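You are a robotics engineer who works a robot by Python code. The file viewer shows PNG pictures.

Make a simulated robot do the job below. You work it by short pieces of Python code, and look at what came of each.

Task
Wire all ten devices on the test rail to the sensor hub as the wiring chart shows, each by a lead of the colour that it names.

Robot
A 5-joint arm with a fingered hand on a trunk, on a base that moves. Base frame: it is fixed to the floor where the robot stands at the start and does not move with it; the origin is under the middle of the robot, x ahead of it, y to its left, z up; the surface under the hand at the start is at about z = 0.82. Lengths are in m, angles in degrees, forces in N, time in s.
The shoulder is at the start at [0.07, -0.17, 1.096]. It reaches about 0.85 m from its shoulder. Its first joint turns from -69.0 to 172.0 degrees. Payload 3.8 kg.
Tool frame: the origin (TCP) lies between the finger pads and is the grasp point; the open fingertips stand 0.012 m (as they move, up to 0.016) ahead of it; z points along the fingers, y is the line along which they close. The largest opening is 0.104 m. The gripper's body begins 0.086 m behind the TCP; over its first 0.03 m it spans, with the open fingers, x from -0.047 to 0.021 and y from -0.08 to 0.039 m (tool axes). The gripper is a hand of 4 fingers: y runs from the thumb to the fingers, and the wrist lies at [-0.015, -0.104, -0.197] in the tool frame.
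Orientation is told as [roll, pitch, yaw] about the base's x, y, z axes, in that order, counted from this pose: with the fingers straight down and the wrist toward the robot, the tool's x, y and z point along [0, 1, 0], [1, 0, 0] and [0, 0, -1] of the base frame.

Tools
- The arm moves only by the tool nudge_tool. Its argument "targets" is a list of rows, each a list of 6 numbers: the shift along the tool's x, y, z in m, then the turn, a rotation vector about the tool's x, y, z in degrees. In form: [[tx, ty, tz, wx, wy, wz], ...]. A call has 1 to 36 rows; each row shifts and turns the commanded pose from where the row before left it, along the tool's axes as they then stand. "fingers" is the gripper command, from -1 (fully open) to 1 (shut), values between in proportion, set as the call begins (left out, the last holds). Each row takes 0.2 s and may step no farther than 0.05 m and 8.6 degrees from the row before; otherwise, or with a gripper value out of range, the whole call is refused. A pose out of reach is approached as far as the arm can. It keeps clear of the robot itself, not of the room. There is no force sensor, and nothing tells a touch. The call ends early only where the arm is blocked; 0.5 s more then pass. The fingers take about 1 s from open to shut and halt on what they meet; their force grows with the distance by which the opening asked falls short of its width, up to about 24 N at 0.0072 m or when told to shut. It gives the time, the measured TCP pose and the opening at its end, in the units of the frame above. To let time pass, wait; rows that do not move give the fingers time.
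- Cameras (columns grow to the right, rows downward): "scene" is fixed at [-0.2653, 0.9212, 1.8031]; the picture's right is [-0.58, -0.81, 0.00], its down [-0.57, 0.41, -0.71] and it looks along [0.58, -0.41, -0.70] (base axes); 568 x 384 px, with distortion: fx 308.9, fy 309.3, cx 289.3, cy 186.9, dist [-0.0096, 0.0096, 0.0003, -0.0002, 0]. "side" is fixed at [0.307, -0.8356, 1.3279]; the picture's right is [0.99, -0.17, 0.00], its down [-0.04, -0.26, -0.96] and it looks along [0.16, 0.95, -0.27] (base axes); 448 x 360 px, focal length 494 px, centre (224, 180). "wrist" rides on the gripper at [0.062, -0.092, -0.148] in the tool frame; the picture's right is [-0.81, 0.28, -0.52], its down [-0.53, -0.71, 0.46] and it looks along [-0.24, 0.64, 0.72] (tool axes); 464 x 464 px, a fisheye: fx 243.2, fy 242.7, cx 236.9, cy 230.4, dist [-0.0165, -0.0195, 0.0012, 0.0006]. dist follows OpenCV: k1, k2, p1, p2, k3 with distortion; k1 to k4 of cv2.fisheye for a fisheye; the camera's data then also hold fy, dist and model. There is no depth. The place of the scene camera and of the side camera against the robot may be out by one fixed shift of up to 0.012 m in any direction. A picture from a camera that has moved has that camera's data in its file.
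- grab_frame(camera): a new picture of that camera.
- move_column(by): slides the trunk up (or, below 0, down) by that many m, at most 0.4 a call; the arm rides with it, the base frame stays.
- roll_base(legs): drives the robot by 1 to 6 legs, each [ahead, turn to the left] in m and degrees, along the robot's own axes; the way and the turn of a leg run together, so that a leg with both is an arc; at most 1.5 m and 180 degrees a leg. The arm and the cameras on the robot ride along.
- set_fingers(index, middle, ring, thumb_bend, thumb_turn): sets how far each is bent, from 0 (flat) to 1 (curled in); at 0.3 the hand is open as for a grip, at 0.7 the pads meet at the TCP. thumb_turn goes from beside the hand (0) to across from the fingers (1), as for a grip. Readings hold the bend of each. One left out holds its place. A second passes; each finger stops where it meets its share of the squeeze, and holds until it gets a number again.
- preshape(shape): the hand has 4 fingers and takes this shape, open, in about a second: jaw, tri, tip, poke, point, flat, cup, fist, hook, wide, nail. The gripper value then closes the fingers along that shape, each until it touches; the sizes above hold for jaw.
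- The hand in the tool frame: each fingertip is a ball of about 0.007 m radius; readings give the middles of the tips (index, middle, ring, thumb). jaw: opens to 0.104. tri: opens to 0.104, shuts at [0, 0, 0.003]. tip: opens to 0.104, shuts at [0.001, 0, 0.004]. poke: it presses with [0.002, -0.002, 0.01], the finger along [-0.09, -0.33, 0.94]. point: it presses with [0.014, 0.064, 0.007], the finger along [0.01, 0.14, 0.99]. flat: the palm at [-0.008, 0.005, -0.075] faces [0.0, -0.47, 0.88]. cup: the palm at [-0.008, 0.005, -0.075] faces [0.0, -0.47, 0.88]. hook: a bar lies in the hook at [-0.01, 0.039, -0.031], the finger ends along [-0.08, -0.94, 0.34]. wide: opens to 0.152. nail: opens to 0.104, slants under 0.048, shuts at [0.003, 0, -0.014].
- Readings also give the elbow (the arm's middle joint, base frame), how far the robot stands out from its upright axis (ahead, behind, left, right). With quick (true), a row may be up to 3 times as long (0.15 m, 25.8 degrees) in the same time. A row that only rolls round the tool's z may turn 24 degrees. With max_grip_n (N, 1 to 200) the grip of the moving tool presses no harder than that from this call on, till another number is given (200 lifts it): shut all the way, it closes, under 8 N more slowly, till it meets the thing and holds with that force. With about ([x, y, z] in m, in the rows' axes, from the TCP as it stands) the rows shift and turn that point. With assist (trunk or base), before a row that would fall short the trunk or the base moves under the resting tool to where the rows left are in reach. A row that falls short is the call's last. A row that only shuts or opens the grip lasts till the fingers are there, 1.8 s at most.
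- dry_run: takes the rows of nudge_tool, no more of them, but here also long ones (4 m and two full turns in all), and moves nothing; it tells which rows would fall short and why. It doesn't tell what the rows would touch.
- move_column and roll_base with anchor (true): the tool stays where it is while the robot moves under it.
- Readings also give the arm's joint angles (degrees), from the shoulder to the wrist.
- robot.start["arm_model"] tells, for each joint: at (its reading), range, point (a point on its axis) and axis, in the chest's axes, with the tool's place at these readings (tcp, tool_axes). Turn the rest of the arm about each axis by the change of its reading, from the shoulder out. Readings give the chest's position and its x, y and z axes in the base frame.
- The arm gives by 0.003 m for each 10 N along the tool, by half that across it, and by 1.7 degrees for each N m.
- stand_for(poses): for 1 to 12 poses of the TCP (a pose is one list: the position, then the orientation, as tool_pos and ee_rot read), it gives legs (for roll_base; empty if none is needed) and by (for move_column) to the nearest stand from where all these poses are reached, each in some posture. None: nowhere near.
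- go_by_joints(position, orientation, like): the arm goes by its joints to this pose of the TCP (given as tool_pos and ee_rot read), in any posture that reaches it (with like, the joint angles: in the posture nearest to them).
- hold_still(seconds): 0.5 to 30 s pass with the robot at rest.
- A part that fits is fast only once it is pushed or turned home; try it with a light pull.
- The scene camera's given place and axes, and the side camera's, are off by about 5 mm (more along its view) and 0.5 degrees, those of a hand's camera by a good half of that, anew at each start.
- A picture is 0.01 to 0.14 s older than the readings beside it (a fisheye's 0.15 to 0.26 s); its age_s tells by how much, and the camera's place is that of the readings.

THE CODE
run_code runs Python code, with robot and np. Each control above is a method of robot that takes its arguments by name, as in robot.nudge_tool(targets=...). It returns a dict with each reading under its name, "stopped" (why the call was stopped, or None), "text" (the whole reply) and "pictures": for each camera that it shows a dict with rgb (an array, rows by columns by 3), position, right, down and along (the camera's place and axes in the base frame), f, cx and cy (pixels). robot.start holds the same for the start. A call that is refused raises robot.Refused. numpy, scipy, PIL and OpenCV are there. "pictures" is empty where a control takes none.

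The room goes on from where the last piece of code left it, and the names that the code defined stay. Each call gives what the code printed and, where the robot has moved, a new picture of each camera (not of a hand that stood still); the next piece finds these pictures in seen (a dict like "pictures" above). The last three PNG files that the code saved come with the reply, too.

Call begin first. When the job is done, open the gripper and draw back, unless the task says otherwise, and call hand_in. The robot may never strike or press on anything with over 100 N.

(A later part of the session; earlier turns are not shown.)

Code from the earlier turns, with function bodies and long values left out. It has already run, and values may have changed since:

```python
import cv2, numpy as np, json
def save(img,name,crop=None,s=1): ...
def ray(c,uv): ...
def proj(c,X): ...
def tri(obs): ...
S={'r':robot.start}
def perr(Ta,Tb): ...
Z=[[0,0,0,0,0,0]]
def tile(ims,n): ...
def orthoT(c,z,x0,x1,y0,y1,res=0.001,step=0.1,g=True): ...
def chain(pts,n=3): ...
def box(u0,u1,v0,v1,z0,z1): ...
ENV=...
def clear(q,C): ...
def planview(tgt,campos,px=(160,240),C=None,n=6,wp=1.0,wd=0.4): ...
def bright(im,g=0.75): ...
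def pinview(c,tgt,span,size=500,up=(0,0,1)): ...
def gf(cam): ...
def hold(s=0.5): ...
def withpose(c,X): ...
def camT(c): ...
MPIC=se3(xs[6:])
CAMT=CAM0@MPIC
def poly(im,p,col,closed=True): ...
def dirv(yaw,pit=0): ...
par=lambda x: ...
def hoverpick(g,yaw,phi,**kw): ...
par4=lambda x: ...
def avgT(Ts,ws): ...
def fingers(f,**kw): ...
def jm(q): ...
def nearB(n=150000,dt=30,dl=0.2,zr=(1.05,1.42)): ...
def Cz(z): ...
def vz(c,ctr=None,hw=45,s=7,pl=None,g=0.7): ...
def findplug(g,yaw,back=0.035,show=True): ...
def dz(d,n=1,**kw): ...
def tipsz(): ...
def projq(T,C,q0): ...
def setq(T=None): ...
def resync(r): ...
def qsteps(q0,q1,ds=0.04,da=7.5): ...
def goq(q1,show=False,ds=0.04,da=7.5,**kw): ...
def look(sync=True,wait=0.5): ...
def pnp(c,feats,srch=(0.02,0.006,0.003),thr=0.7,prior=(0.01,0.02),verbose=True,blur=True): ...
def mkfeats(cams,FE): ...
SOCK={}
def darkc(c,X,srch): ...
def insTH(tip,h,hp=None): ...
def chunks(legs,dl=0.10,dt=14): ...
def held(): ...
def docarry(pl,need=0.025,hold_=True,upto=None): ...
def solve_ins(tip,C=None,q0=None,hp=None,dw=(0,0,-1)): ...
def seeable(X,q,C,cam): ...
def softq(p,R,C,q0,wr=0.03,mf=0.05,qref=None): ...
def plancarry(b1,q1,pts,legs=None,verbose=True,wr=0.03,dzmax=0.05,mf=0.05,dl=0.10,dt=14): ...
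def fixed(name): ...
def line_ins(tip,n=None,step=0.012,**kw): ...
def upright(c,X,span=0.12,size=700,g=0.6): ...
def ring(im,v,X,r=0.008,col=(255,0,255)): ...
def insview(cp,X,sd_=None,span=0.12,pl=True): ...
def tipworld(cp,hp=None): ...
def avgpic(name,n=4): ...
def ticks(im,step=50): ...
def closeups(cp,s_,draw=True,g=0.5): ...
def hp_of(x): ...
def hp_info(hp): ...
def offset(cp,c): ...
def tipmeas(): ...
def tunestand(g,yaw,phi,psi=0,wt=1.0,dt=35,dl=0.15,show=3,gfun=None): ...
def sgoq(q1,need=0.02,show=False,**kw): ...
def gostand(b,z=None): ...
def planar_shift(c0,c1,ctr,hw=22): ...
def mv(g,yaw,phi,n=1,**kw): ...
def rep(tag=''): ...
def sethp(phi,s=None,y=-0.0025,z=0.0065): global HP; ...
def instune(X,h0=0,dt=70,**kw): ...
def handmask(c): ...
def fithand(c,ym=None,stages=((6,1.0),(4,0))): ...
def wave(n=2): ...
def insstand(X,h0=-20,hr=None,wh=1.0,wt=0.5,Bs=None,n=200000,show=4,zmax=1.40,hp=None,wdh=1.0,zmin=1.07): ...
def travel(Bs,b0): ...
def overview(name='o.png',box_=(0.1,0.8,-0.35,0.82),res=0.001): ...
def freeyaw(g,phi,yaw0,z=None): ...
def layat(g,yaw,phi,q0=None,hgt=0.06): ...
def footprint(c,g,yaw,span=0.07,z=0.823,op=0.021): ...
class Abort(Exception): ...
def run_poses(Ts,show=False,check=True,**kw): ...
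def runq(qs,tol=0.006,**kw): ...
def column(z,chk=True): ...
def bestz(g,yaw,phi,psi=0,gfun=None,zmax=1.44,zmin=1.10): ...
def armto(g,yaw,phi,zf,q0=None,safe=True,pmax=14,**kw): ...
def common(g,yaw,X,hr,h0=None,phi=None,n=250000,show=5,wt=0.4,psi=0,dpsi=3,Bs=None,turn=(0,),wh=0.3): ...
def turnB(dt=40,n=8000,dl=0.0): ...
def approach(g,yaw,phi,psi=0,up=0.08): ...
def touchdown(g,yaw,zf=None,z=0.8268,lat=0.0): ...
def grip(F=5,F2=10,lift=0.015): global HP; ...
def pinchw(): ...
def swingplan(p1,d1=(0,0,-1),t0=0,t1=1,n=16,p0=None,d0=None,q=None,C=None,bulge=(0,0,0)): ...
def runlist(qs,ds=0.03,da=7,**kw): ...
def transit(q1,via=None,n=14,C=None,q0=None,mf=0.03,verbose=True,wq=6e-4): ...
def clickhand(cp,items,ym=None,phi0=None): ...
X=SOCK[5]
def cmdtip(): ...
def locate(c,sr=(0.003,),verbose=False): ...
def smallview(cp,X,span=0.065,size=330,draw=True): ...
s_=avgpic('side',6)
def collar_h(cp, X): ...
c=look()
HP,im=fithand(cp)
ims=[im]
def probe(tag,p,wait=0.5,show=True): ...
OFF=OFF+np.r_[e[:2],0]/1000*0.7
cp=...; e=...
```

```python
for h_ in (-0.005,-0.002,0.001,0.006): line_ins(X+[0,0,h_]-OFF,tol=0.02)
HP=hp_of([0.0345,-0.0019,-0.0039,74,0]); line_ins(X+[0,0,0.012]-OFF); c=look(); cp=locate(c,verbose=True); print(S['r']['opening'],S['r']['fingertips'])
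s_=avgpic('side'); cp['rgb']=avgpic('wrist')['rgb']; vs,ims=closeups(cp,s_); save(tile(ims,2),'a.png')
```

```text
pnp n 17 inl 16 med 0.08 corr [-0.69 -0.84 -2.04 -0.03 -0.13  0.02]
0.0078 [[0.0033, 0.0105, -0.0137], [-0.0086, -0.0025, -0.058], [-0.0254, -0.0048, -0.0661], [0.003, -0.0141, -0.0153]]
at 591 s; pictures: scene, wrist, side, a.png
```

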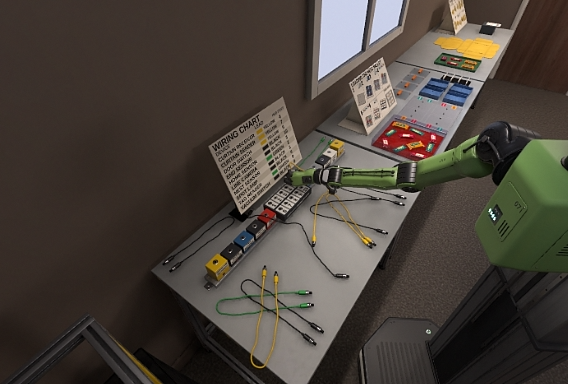

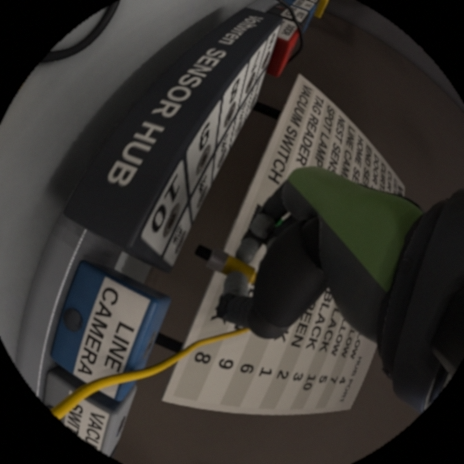

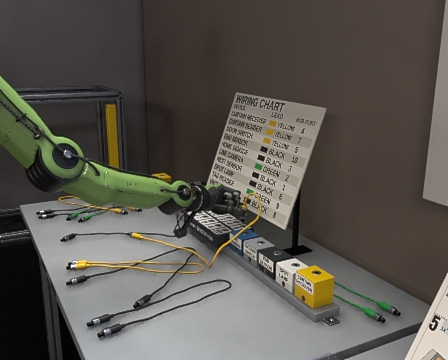

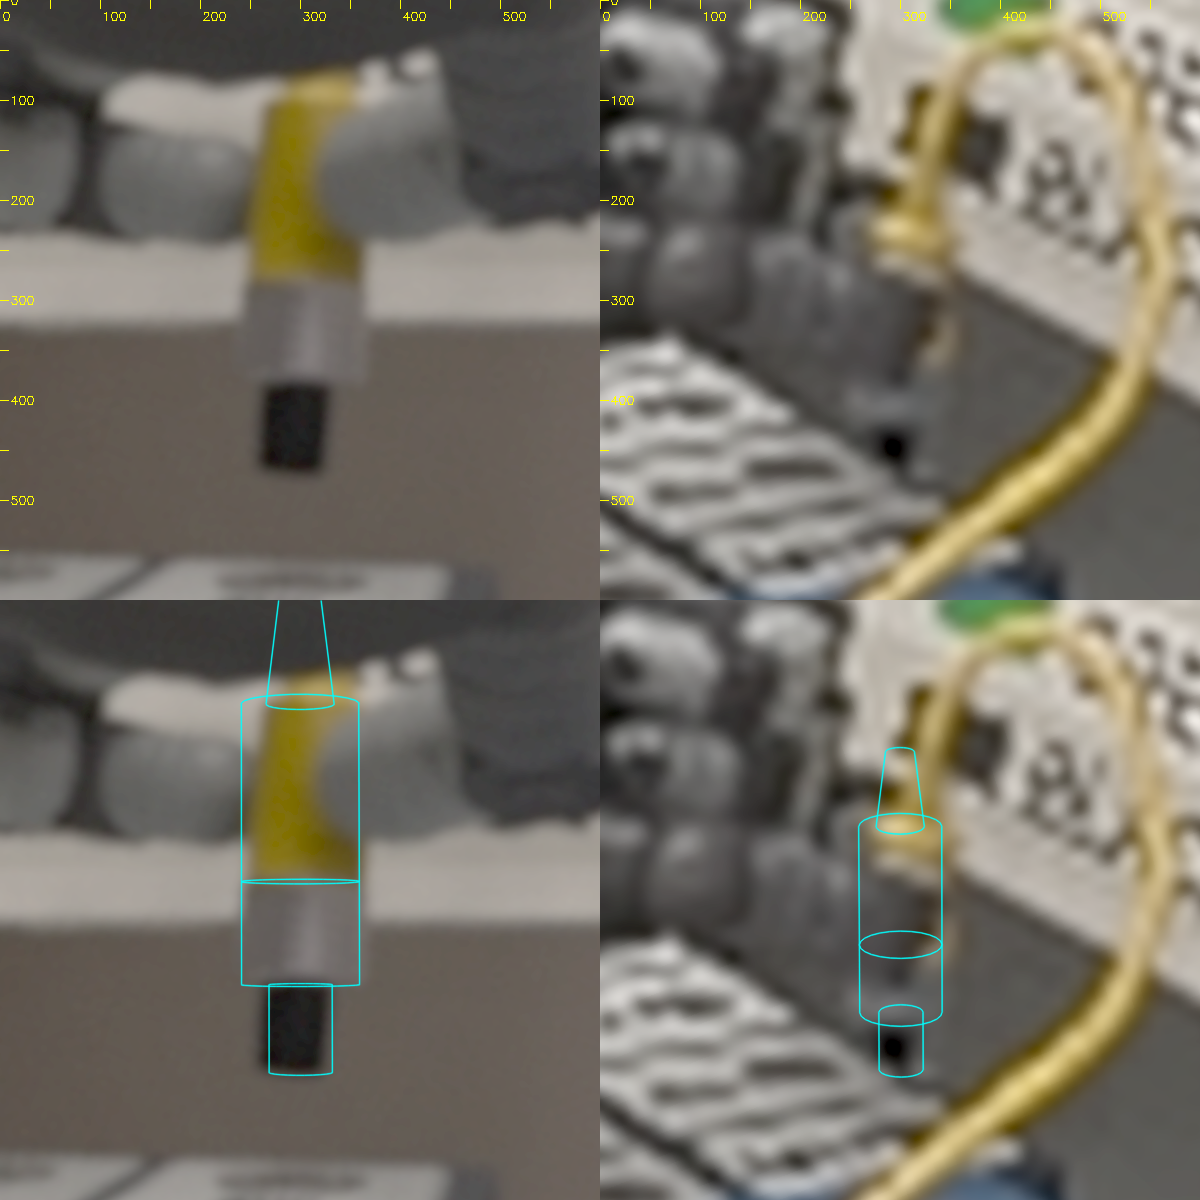

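```python
HP=clickhand(cp,[(vs[0],(292,471),(322,100),0.0003),(vs[1],(291,470),(330,130),0.0006)])
OFF=offset(cp,c); ims=[]
e,_,cp=probe('a',(0,0,4),show=False); OFF=OFF+np.r_[e[:2],e[2]-4]/1000*0.7
e,_,cp=probe('a',(0,0,2),show=True); OFF=OFF+np.r_[e[:2],0]/1000*0.5
for p in ((0,0,0),(0,0,-2),(0,0,-4),(0,0,-5.5)):
    e,ch,cp=probe('',p,show=p[2]<-1)
    if e[2]-p[2]>1.8: break
s_=avgpic('side'); v=upright(s_,X+[0,0,0.02],0.09,384,0.6); poly(v['rgb'],proj(v,[X,X+[0,0,0.06]]),(0,255,0),False); ims.append(v['rgb'])
save(tile(ims,3),'a.png')
```

```text
tip [ 0.0347 -0.0018 -0.0055] phi 80.4 skew 1.3 pinch at s=0.0342 y=-0.0026 z=-0.0112 res [ 0.   0.1 -0.5  0.1 -0.2  0.3 -0.9  0.5  0.4  0.8]
a (0, 0, 4) hand [0.9 0.7 4. ] collar 14.2 open 0.0078
a (0, 0, 2) hand [0.4 0.6 1.7] collar 12.4 open 0.0078
 (0, 0, 0) hand [ 0.1 -0.1 -0.5] collar 10.0 open 0.0078
 (0, 0, -2) hand [ 0.   0.2 -2. ] collar 9.0 open 0.0078
 (0, 0, -4) hand [-0.3  0.7 -4. ] collar 7.9 open 0.0075
 (0, 0, -5.5) hand [-0.3  1.  -4.4] collar 7.9 open 0.0075
at 598 s; pictures: scene, wrist, side, a.png
```

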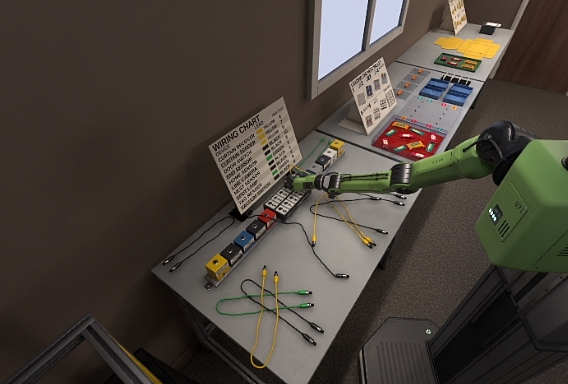

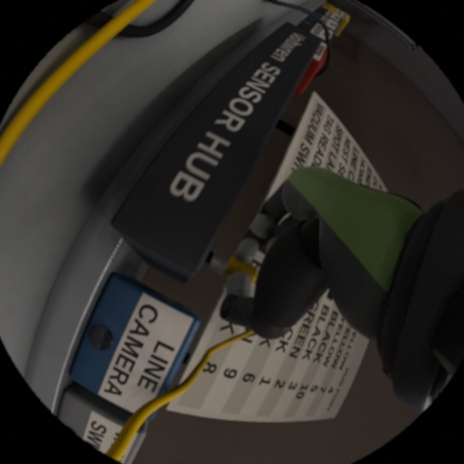

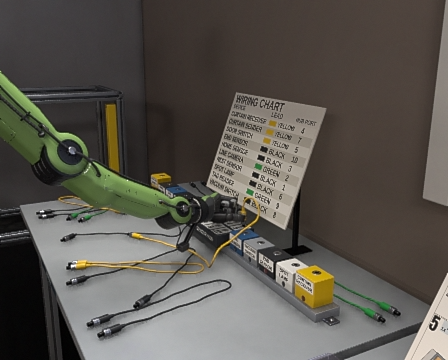

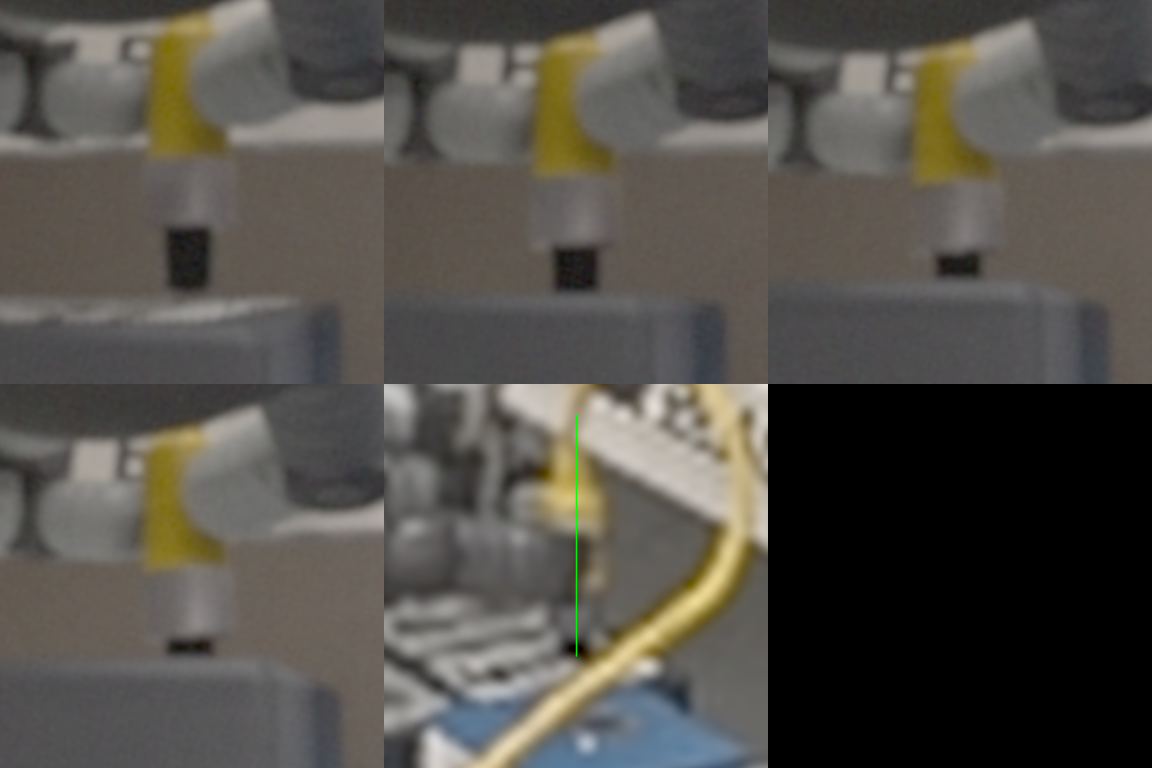

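```python
def depth_col(cp,X,col='yellow'):
    v=pinview(cp,X+[0,0,0.016],0.03,300); im=v['rgb'].astype(float); uv=proj(v,X); x=int(round(uv[0]))
    a=(im[...,0]+im[...,1])/2-im[...,2] if col=='yellow' else im[...,1]-(im[...,0]+im[...,2])/2
    pr_=a[:,x-35:x+15].mean(1); d=np.diff(cv2.GaussianBlur(pr_[:,None],(0,0),3)[:,0]); k=int(np.argmin(d[40:260]))+40
    return 22.2-(uv[1]-k-0.5)*0.1
def probe(tag,p,wait=0.5,show=True,col='yellow'):
    line_ins(X+np.array(p)/1000-OFF,tol=0.02); c=look(False,wait); cp=locate(c); e=(tipworld(cp)[0]-X)*1000; dp=depth_col(cp,X,col); ft=S['r']['fingertips']
    print(tag,p,'hand',e.round(1),'depth %.1f'%dp,'open',S['r']['opening'],ft[0],ft[3])
    if show: ims.append(smallview(cp,X,size=384,draw=False))
    return e,dp,cp
def look(sync=True,wait=0.5):
    if wait: hold(wait)
    c=gf('wrist'); Tp=camT(c)@MPIC@np.linalg.inv(CAMT); e=perr(c['T'],c['Tc'])
    okc=np.abs(e[:3]).max()<3.5 and np.abs(e[3:]).max()<0.8
    Tf=avgT([c['T'],Tp,c['Tc']],[1,1,1.5 if okc else 0])
    if not okc and sync: print('  cmd-tool off',e)
    if sync: setq(Tf)
    c=withpose(c,Tf@CAMT); c['Tf']=Tf; return c
ims=[]
for p in ((0,0,-5.5),(0.5,-1.2,-6.5),(1.2,0,-7.5),(0.5,1,-8.5),(0,-0.7,-9.5),(0.8,-0.7,-10.5)):
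    e,dp,cp=probe('',p)
    if e[2]-p[2]>4 or S['r']['opening']<0.005: break
save(tile(ims,3),'a.png')
```

```text
(0, 0, -5.5) hand [-0.3  1.1 -4.4] depth 2.3 open 0.0075 [0.0026, 0.01, -0.0133] [0.0007, -0.0131, -0.0152]
 (0.5, -1.2, -6.5) hand [ 0.4 -0.3 -5.5] depth 3.5 open 0.0075 [0.0026, 0.01, -0.0133] [0.0019, -0.0121, -0.0155]
 (1.2, 0, -7.5) hand [ 1.   0.2 -5.9] depth 3.8 open 0.0076 [0.0026, 0.01, -0.0133] [0.0019, -0.0121, -0.0155]
 (0.5, 1, -8.5) hand [ 0.6  1.6 -6.5] depth 4.2 open 0.0076 [0.0026, 0.01, -0.0133] [0.0013, -0.0123, -0.0152]
 (0, -0.7, -9.5) hand [ 0.3  0.6 -6.7] depth 4.5 open 0.0074 [0.0026, 0.01, -0.0133] [0.0016, -0.0126, -0.0149]
 (0.8, -0.7, -10.5) hand [ 1.2  0.3 -7.1] depth 4.7 open 0.0074 [0.0026, 0.01, -0.0133] [0.0016, -0.0126, -0.0149]
at 604 s; pictures: scene, wrist, side, a.png
```

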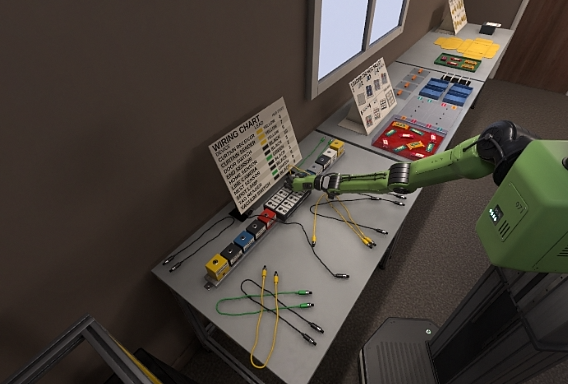

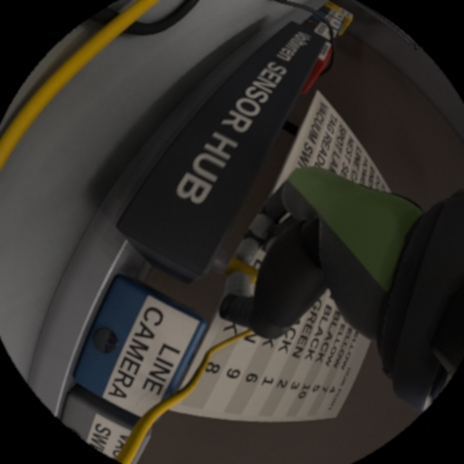

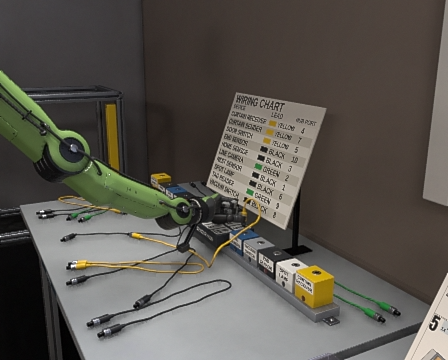

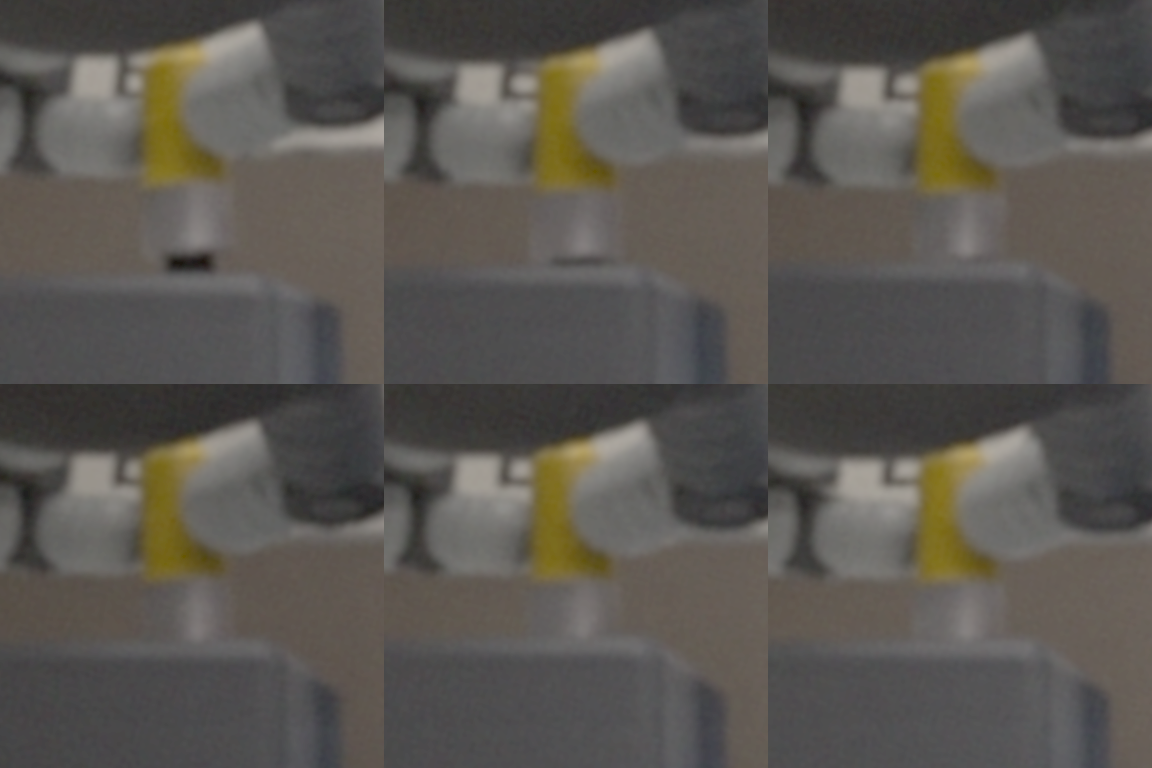

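```python
ims=[]
for p in ((0.5,-0.5,-11.7),(0.5,-0.5,-12.9),(0.5,-0.5,-14.1),(0.5,-0.5,-15.3),(0.5,-0.5,-16.5),(0.5,-0.5,-17.7)):
    e,dp,cp=probe('',p)
    if e[2]-p[2]>8 or S['r']['opening']<0.005 or dp>9 or -e[2]-dp>5: break
save(tile(ims,3),'a.png'); print(clear(S['q'],S['C']))
```

```text
(0.5, -0.5, -11.7) hand [ 1.   0.2 -8. ] depth 5.3 open 0.0073 [0.0026, 0.01, -0.0133] [0.0016, -0.0126, -0.0149]
 (0.5, -0.5, -12.9) hand [ 1.5  0.2 -8.3] depth 5.4 open 0.0074 [0.0026, 0.01, -0.0133] [0.0016, -0.0126, -0.0149]
 (0.5, -0.5, -14.1) hand [ 1.3  0.7 -8.9] depth 5.5 open 0.0074 [0.0026, 0.01, -0.0133] [0.0016, -0.0126, -0.0149]
 (0.5, -0.5, -15.3) hand [ 1.4  0.6 -9.7] depth 5.8 open 0.0074 [0.0026, 0.01, -0.0133] [0.0016, -0.0126, -0.0149]
 (0.5, -0.5, -16.5) hand [  1.3   0.7 -10.6] depth 5.8 open 0.0074 [0.0026, 0.01, -0.0133] [0.0016, -0.0126, -0.0149]
 (0.5, -0.5, -17.7) hand [  1.4   0.  -13.5] depth 5.7 open 0.0074 [0.0026, 0.01, -0.0133] [0.0024, -0.0145, -0.0153]
{'f': (np.float64(0.0021634158719494485), 'rail'), 'b': (np.float64(0.01198947530303908), 'hub'), 'a': (np.float64(0.07213881068313054), 'table'), 's': np.float64(0.15670545466770752)}
at 611 s; pictures: scene, wrist, side, a.png
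```

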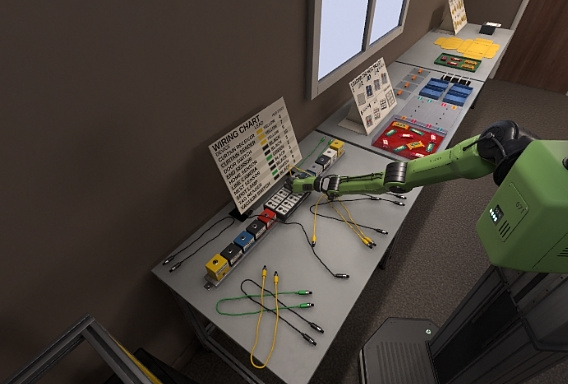

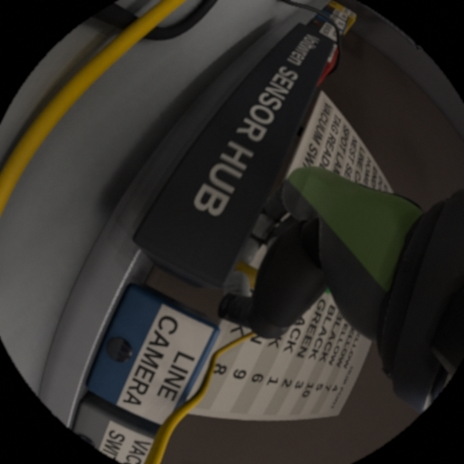

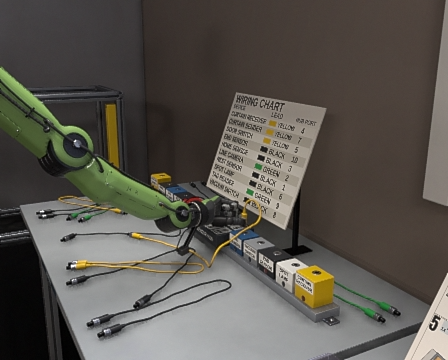

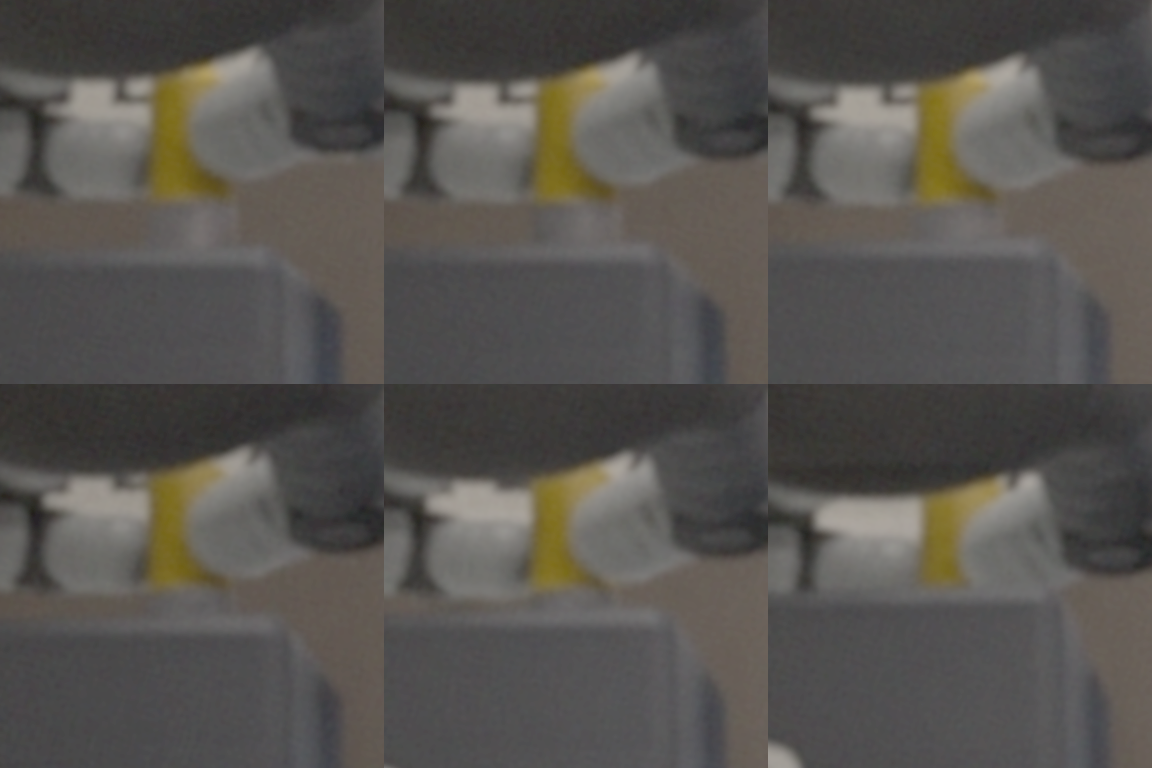

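```python
line_ins(X+np.array([0.5,-0.5,-13.3])/1000-OFF,tol=0.02); fingers(0.62); hold(0.5); ims=[]
c=look(False); cp=locate(c); ims.append(smallview(cp,X,size=384,draw=False))
# rise to the plug's rear and tilt the hand to 62 degrees, around the plug
HP=dict(tip=np.array([0.003,-0.001,-0.015])+0.036*dirv(0,0)*0+0.036*np.array([np.sin(np.radians(80)),0,np.cos(np.radians(80))]),d=np.array([np.sin(np.radians(80)),0,np.cos(np.radians(80))]))
line_ins(X+[0,0,-0.005]-OFF,tol=0.02)
def nomhp(phi,s=0.036,z=-0.015):
    d=np.array([np.sin(np.radians(phi)),0,np.cos(np.radians(phi))]); return dict(tip=np.array([0.003,-0.001,z])+s*d,d=d)
for ph in (75,70,66):
    HP=nomhp(ph); runlist([solve_ins(X+[0,0,-0.005]-OFF)])
c=look(); cp=locate(c,verbose=True); print(depth_col(cp,X),(tipworld(cp)[0]-X)*1000); cp['rgb']=avgpic('wrist')['rgb']; s_=avgpic('side')
ims=[]
for cc,sp in ((cp,0.07),(s_,0.10)):
    v=upright(cc,X+[0,0,0.022],sp,700,0.5); im=ticks(v['rgb']); ring(im,v,X); poly(im,proj(v,[X,X+[0,0,0.06]]),(0,255,0),False); ims.append(im)
save(tile(ims,2),'a.png')
```

```text
open 0.0205 tips [[0.0039, 0.0169, -0.0141], [-0.0077, -0.005, -0.0476]] [0.0029, -0.0176, -0.0143]
pnp n 18 inl 18 med 0.11 corr [ 0.14  0.37 -1.74  0.1  -0.07 -0.08]
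9.556577060504866 [ 0.4845  0.137  -5.6574]
at 617 s; pictures: scene, wrist, side, a.png
```

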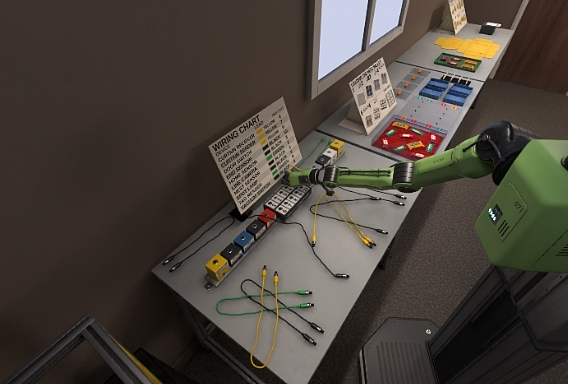

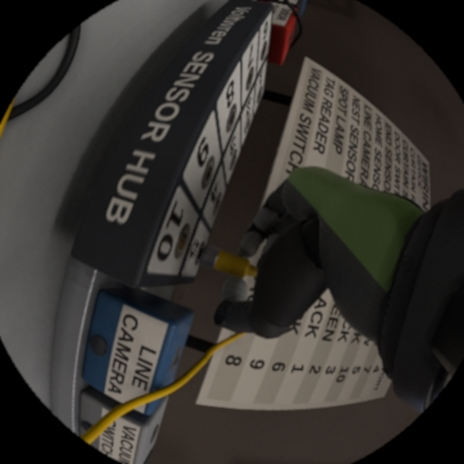

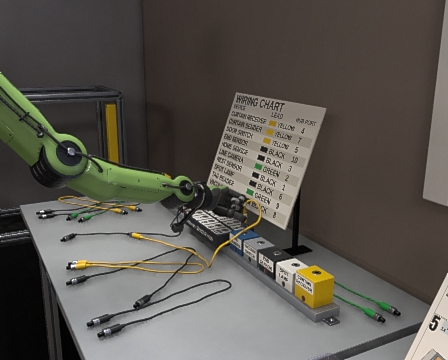

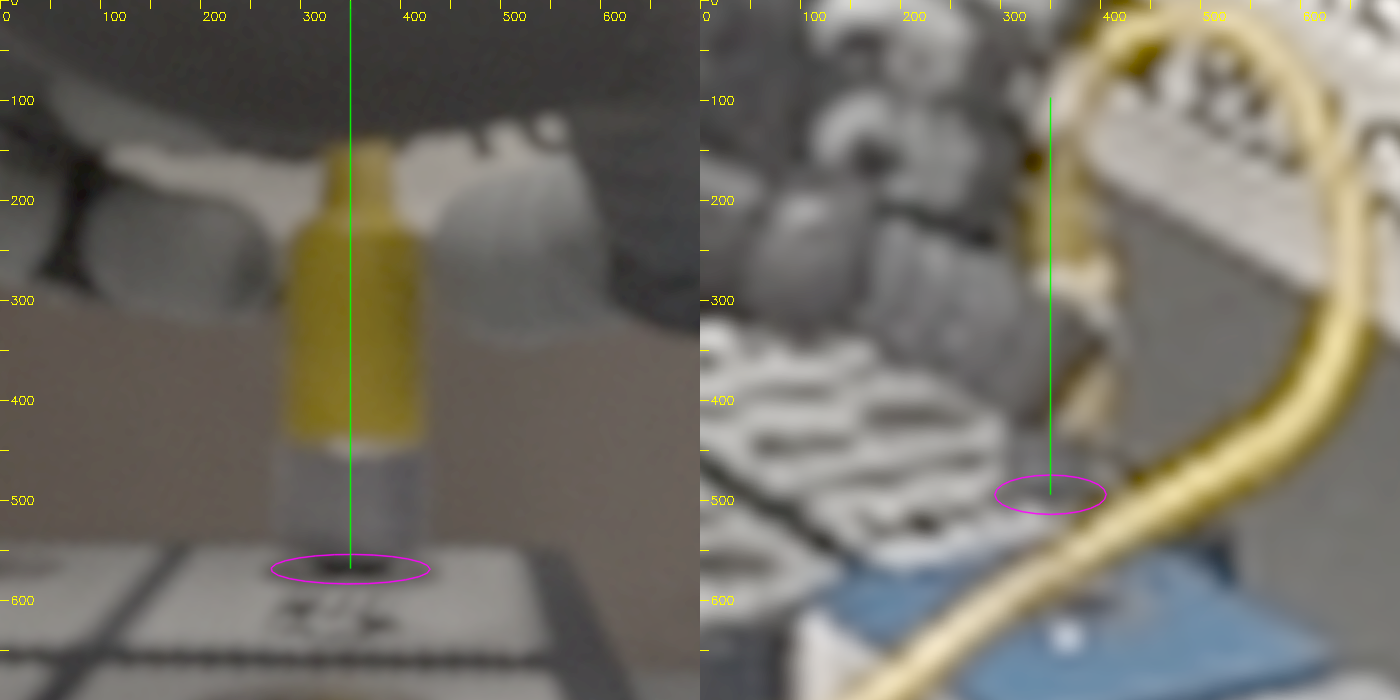

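```python
OFF=offset(cp,c); ims=[]
HP=nomhp(66,0.035); line_ins(X+[0,0,-0.0095]-OFF); c=look(); cp=locate(c); print((tipworld(cp)[0]-X)*1000); OFF=offset(cp,c)
fingers(1.0,max_grip_n=13); hold(0.5)
for p in ((0,0,-9.5),(0,0,-12),(0,0,-14.5),(0,0,-10)): probe('press',p)
robot.nudge_tool(targets=Z,fingers=1.0,max_grip_n=5); hold(0.5)
for p in ((0,0,-8.5),(0,0,-7.5),(0,0,-9.5)): probe('pull',p)
fingers(0.6); probe('open',(0,0,-7))
save(tile(ims,4),'a.png')
```

```text
[-0.1477  0.2368 -9.668 ]
open 0.0119 tips [[0.0025, 0.0109, -0.0144], [-0.0078, -0.0037, -0.0505]] [0.0027, -0.0141, -0.0159]
press (0, 0, -9.5) hand [-0.2  0.6 -9.5] depth 9.5 open 0.0092 [0.0036, 0.0109, -0.0139] [0.0027, -0.0132, -0.0155]
press (0, 0, -12) hand [-0.1  0.7 -9.9] depth 9.4 open 0.0092 [0.0036, 0.0109, -0.0139] [0.0027, -0.0132, -0.0155]
press (0, 0, -14.5) hand [ -0.5   1.  -10.5] depth 9.5 open 0.0092 [0.0036, 0.0109, -0.0139] [0.0015, -0.0128, -0.0163]
press (0, 0, -10) hand [-0.6  0.4 -9.7] depth 9.7 open 0.009 [0.0036, 0.0109, -0.0139] [0.0035, -0.0123, -0.0157]
pull (0, 0, -8.5) hand [-0.1 -0.1 -9.1] depth 9.5 open 0.0104 [0.0041, 0.0112, -0.0136] [0.0026, -0.0146, -0.0147]
pull (0, 0, -7.5) hand [ 0.6 -0.5 -8.3] depth 9.4 open 0.0104 [0.0041, 0.0112, -0.0136] [0.0045, -0.0141, -0.0153]
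pull (0, 0, -9.5) hand [-0.8 -0.1 -9.5] depth 9.5 open 0.0104 [0.0041, 0.0112, -0.0136] [0.0033, -0.0142, -0.0145]
open 0.0203 tips [[0.0016, 0.0177, -0.0134], [-0.0077, -0.0039, -0.0484]] [0.0016, -0.019, -0.015]
open (0, 0, -7) hand [ 0.   0.1 -7.6] depth 9.7 open 0.0203 [0.0016, 0.0177, -0.0134] [0.0016, -0.019, -0.015]
at 632 s; pictures: scene, wrist, side, a.png
```

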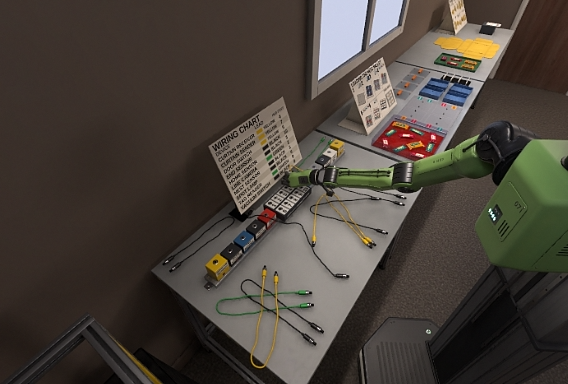

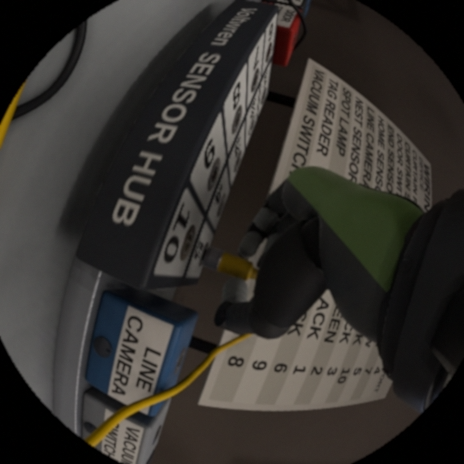

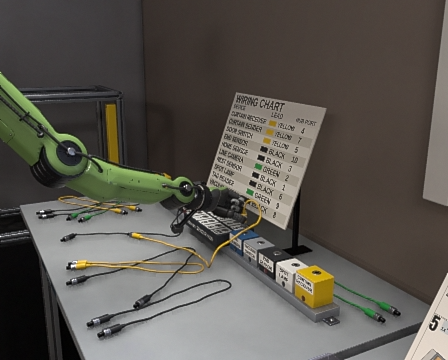

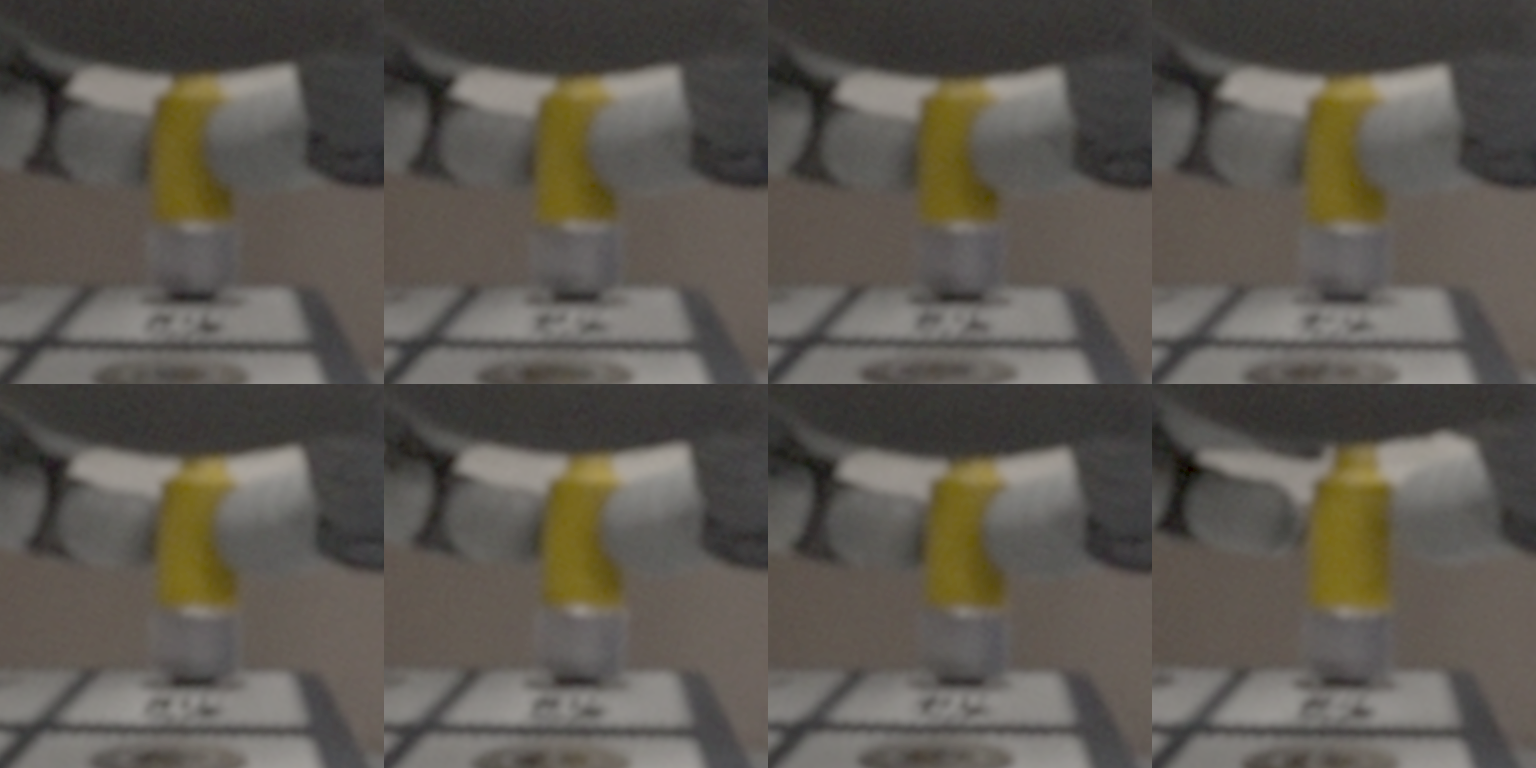

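```python
def zh():
    z=S['Tc'][:3,2].copy(); z[2]=0; return z/np.linalg.norm(z)
def retreat(d=0.09,up=0.03):
    p=cmdtip(); z=zh(); line_ins(p-0.03*z+[0,0,0.004]); line_ins(p-d*z+[0,0,up])
DONE={5:'yellow B'}
retreat()
def addplug(n):
    X=SOCK[n]; ENV['plug%s'%n]=box(X[0]-0.007,X[0]+0.007,X[1]-0.007,X[1]+0.007,X[2],X[2]+0.05)
addplug(5)
q=planview((0.58,0.36,0.87),(0.45,0.30,1.08),(140,230)); sgoq(q,0.04); c=look(); cp=locate(c,(0.006,0.003),True)
save(bright(c['rgb']),'a.png',None,2); save(bright(orthoT(cp,0.888,0.50,0.70,0.25,0.45,0.0003,0.02)),'b.png'); s=overview()
```

```text
view q [ 12.  15.  89. -75. 124.] cost 4.2 cam [0.4405 0.3184 1.0754] px [140. 235.] clr 0.057
pnp n 33 inl 32 med 0.12 corr [-0.5  -0.03 -1.43 -0.08 -0.02  0.02]
at 641 s; pictures: scene, wrist, side, a.png, b.png, o.png
```

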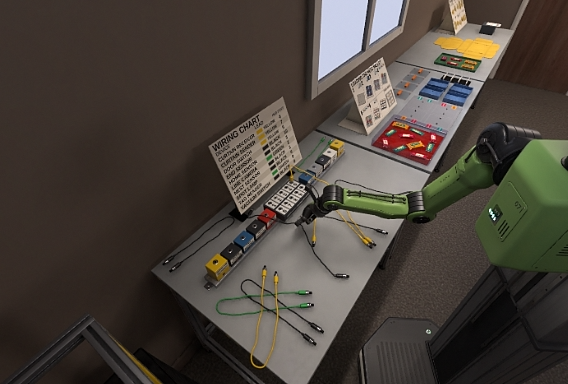

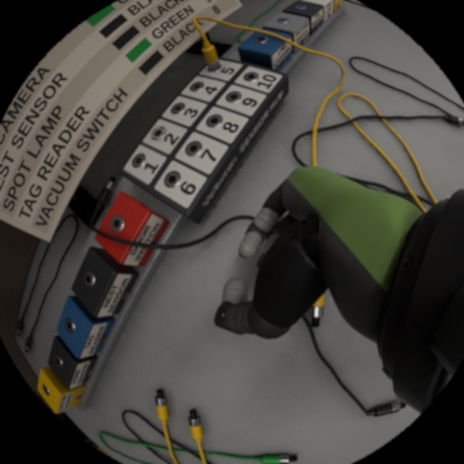

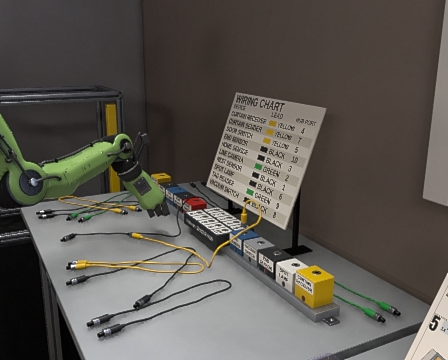

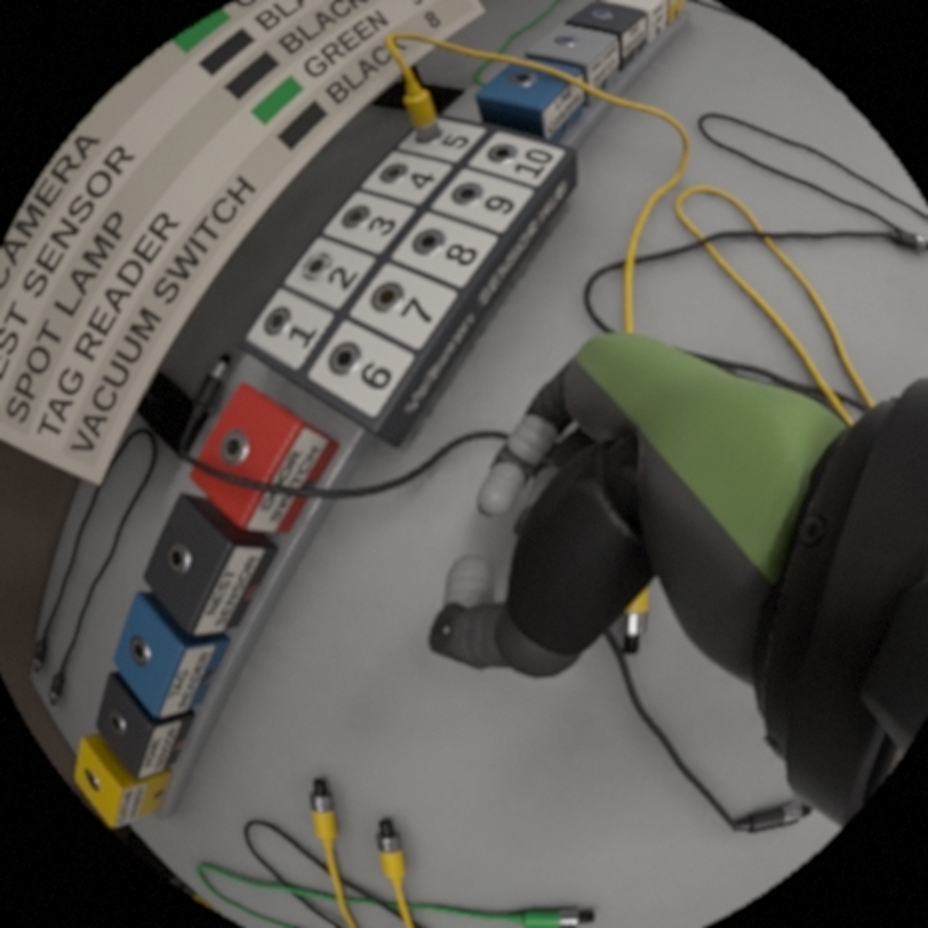

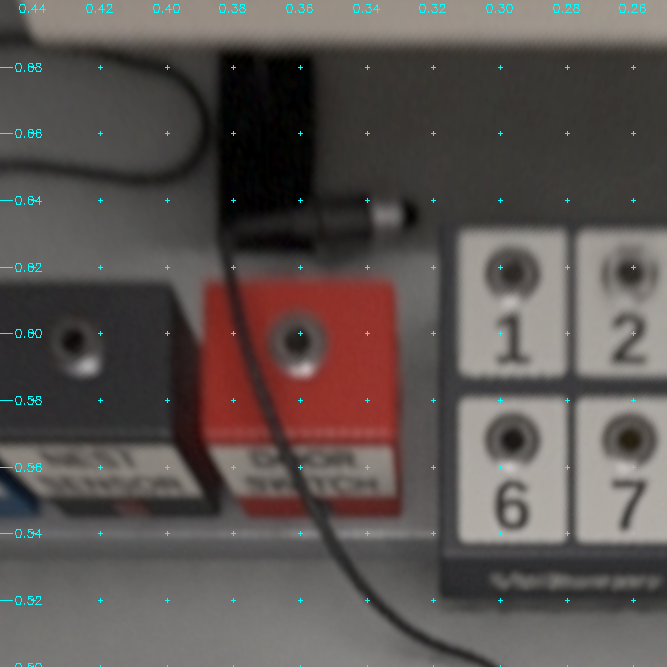

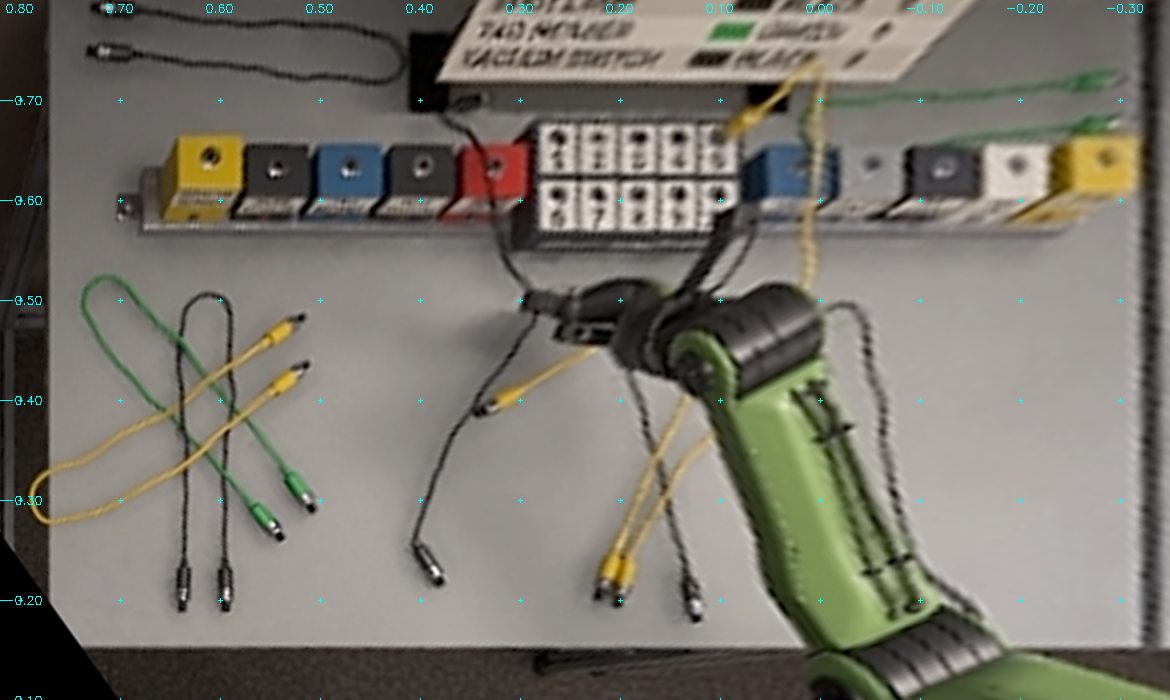

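```python
c2=cp
q=planview((0.58,0.37,0.88),(0.40,0.18,0.97),(150,230)); sgoq(q,0.04); c=look(); cp=locate(c,(0.006,0.003),True)
X0=np.array([0.58,0.36,0.87]); v1=upright(c2,X0,0.22,700); v2=upright(cp,X0,0.22,700)
save(tile([ticks(v1['rgb'].copy()),ticks(v2['rgb'].copy())],2),'a.png')
```

```text
view q [-0. 31. 66. 12. 61.] cost 18.0 cam [0.3554 0.2049 0.9636] px [134. 237.] clr 0.030
pnp n 27 inl 25 med 0.13 corr [-0.62  0.33 -0.15 -0.18  0.01 -0.13]
at 645 s; pictures: scene, wrist, side, a.png
```

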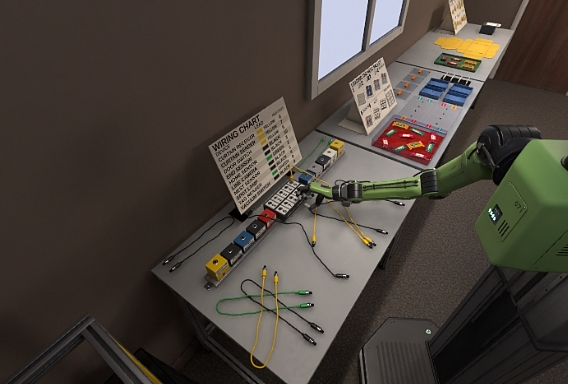

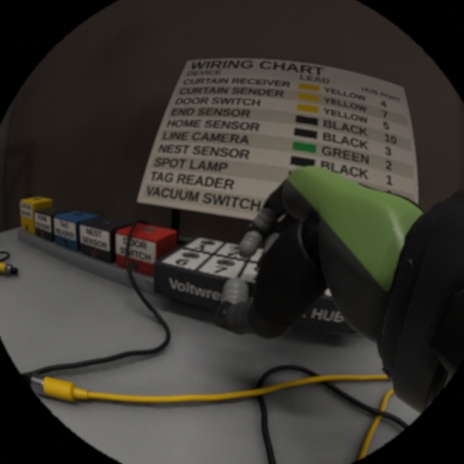

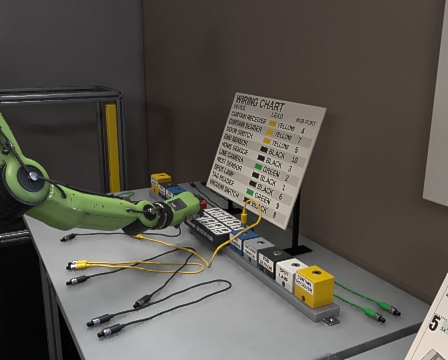

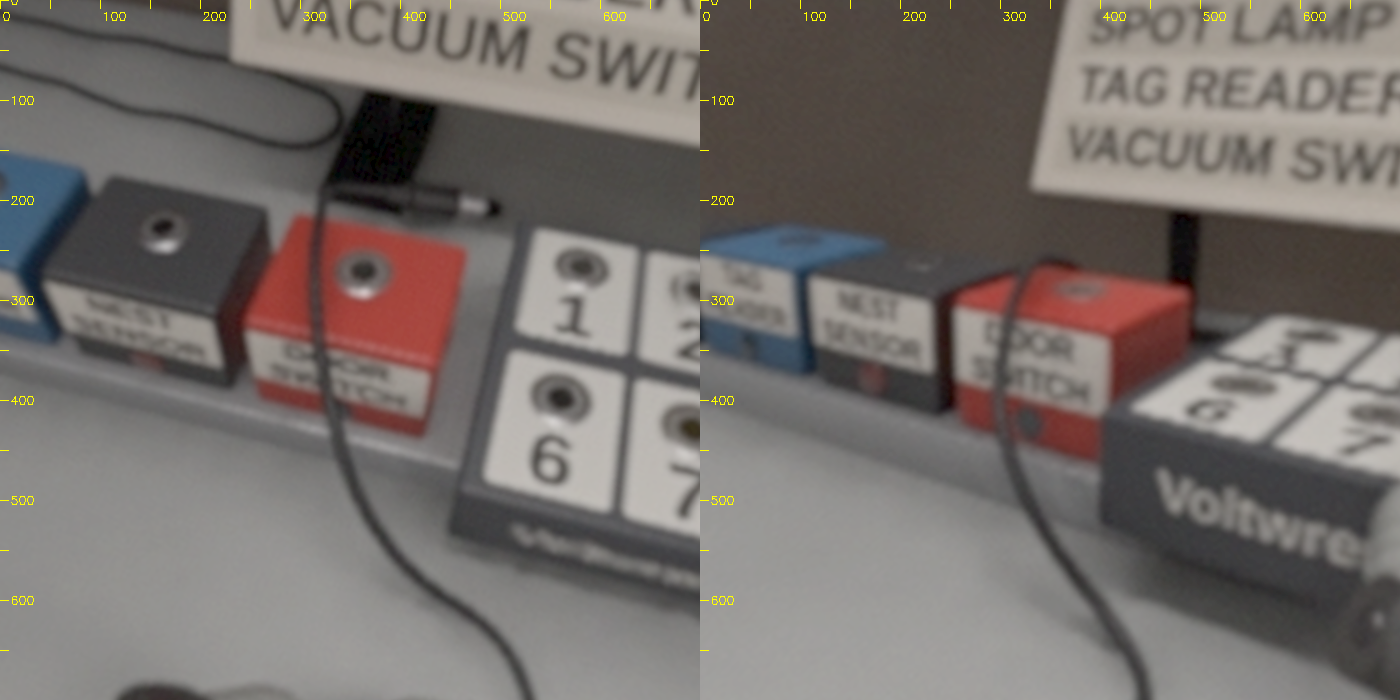

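```python
def curve3(va,pa,vb,pb):
    pb=chain(np.array(pb,float),40); out=[]
    db=ray(vb,pb)
    for p in pa:
        da=ray(va,p); n=np.cross(da,db); dist=np.abs(n@(vb['position']-va['position']))/np.linalg.norm(n,axis=1); k=int(np.argmin(dist))
        Xp,_=tri([(va,np.array(p,float)),(vb,pb[k])]); out.append(np.r_[Xp,dist[k]])
    return np.array(out)
cv_=curve3(v1,[(316,225),(314,270),(317,320),(322,370),(334,430),(355,495),(400,565),(480,625)],v2,[(375,266),(358,261),(338,266),(322,285),(310,320),(301,370),(301,420),(315,475),(345,530),(400,605),(435,670)])
print(cv_)
```

```text
[[0.6108 0.3803 0.8896 0.0001]
 [0.5914 0.3747 0.8908 0.0001]
 [0.5757 0.3689 0.8873 0.    ]
 [0.5635 0.3637 0.8805 0.    ]
 [0.5496 0.356  0.8724 0.    ]
 [0.5447 0.3479 0.8443 0.0003]
 [0.5226 0.3286 0.8545 0.    ]
 [0.4927 0.3078 0.9133 0.    ]]
at 645 s; pictures: none, as the robot has not moved
```

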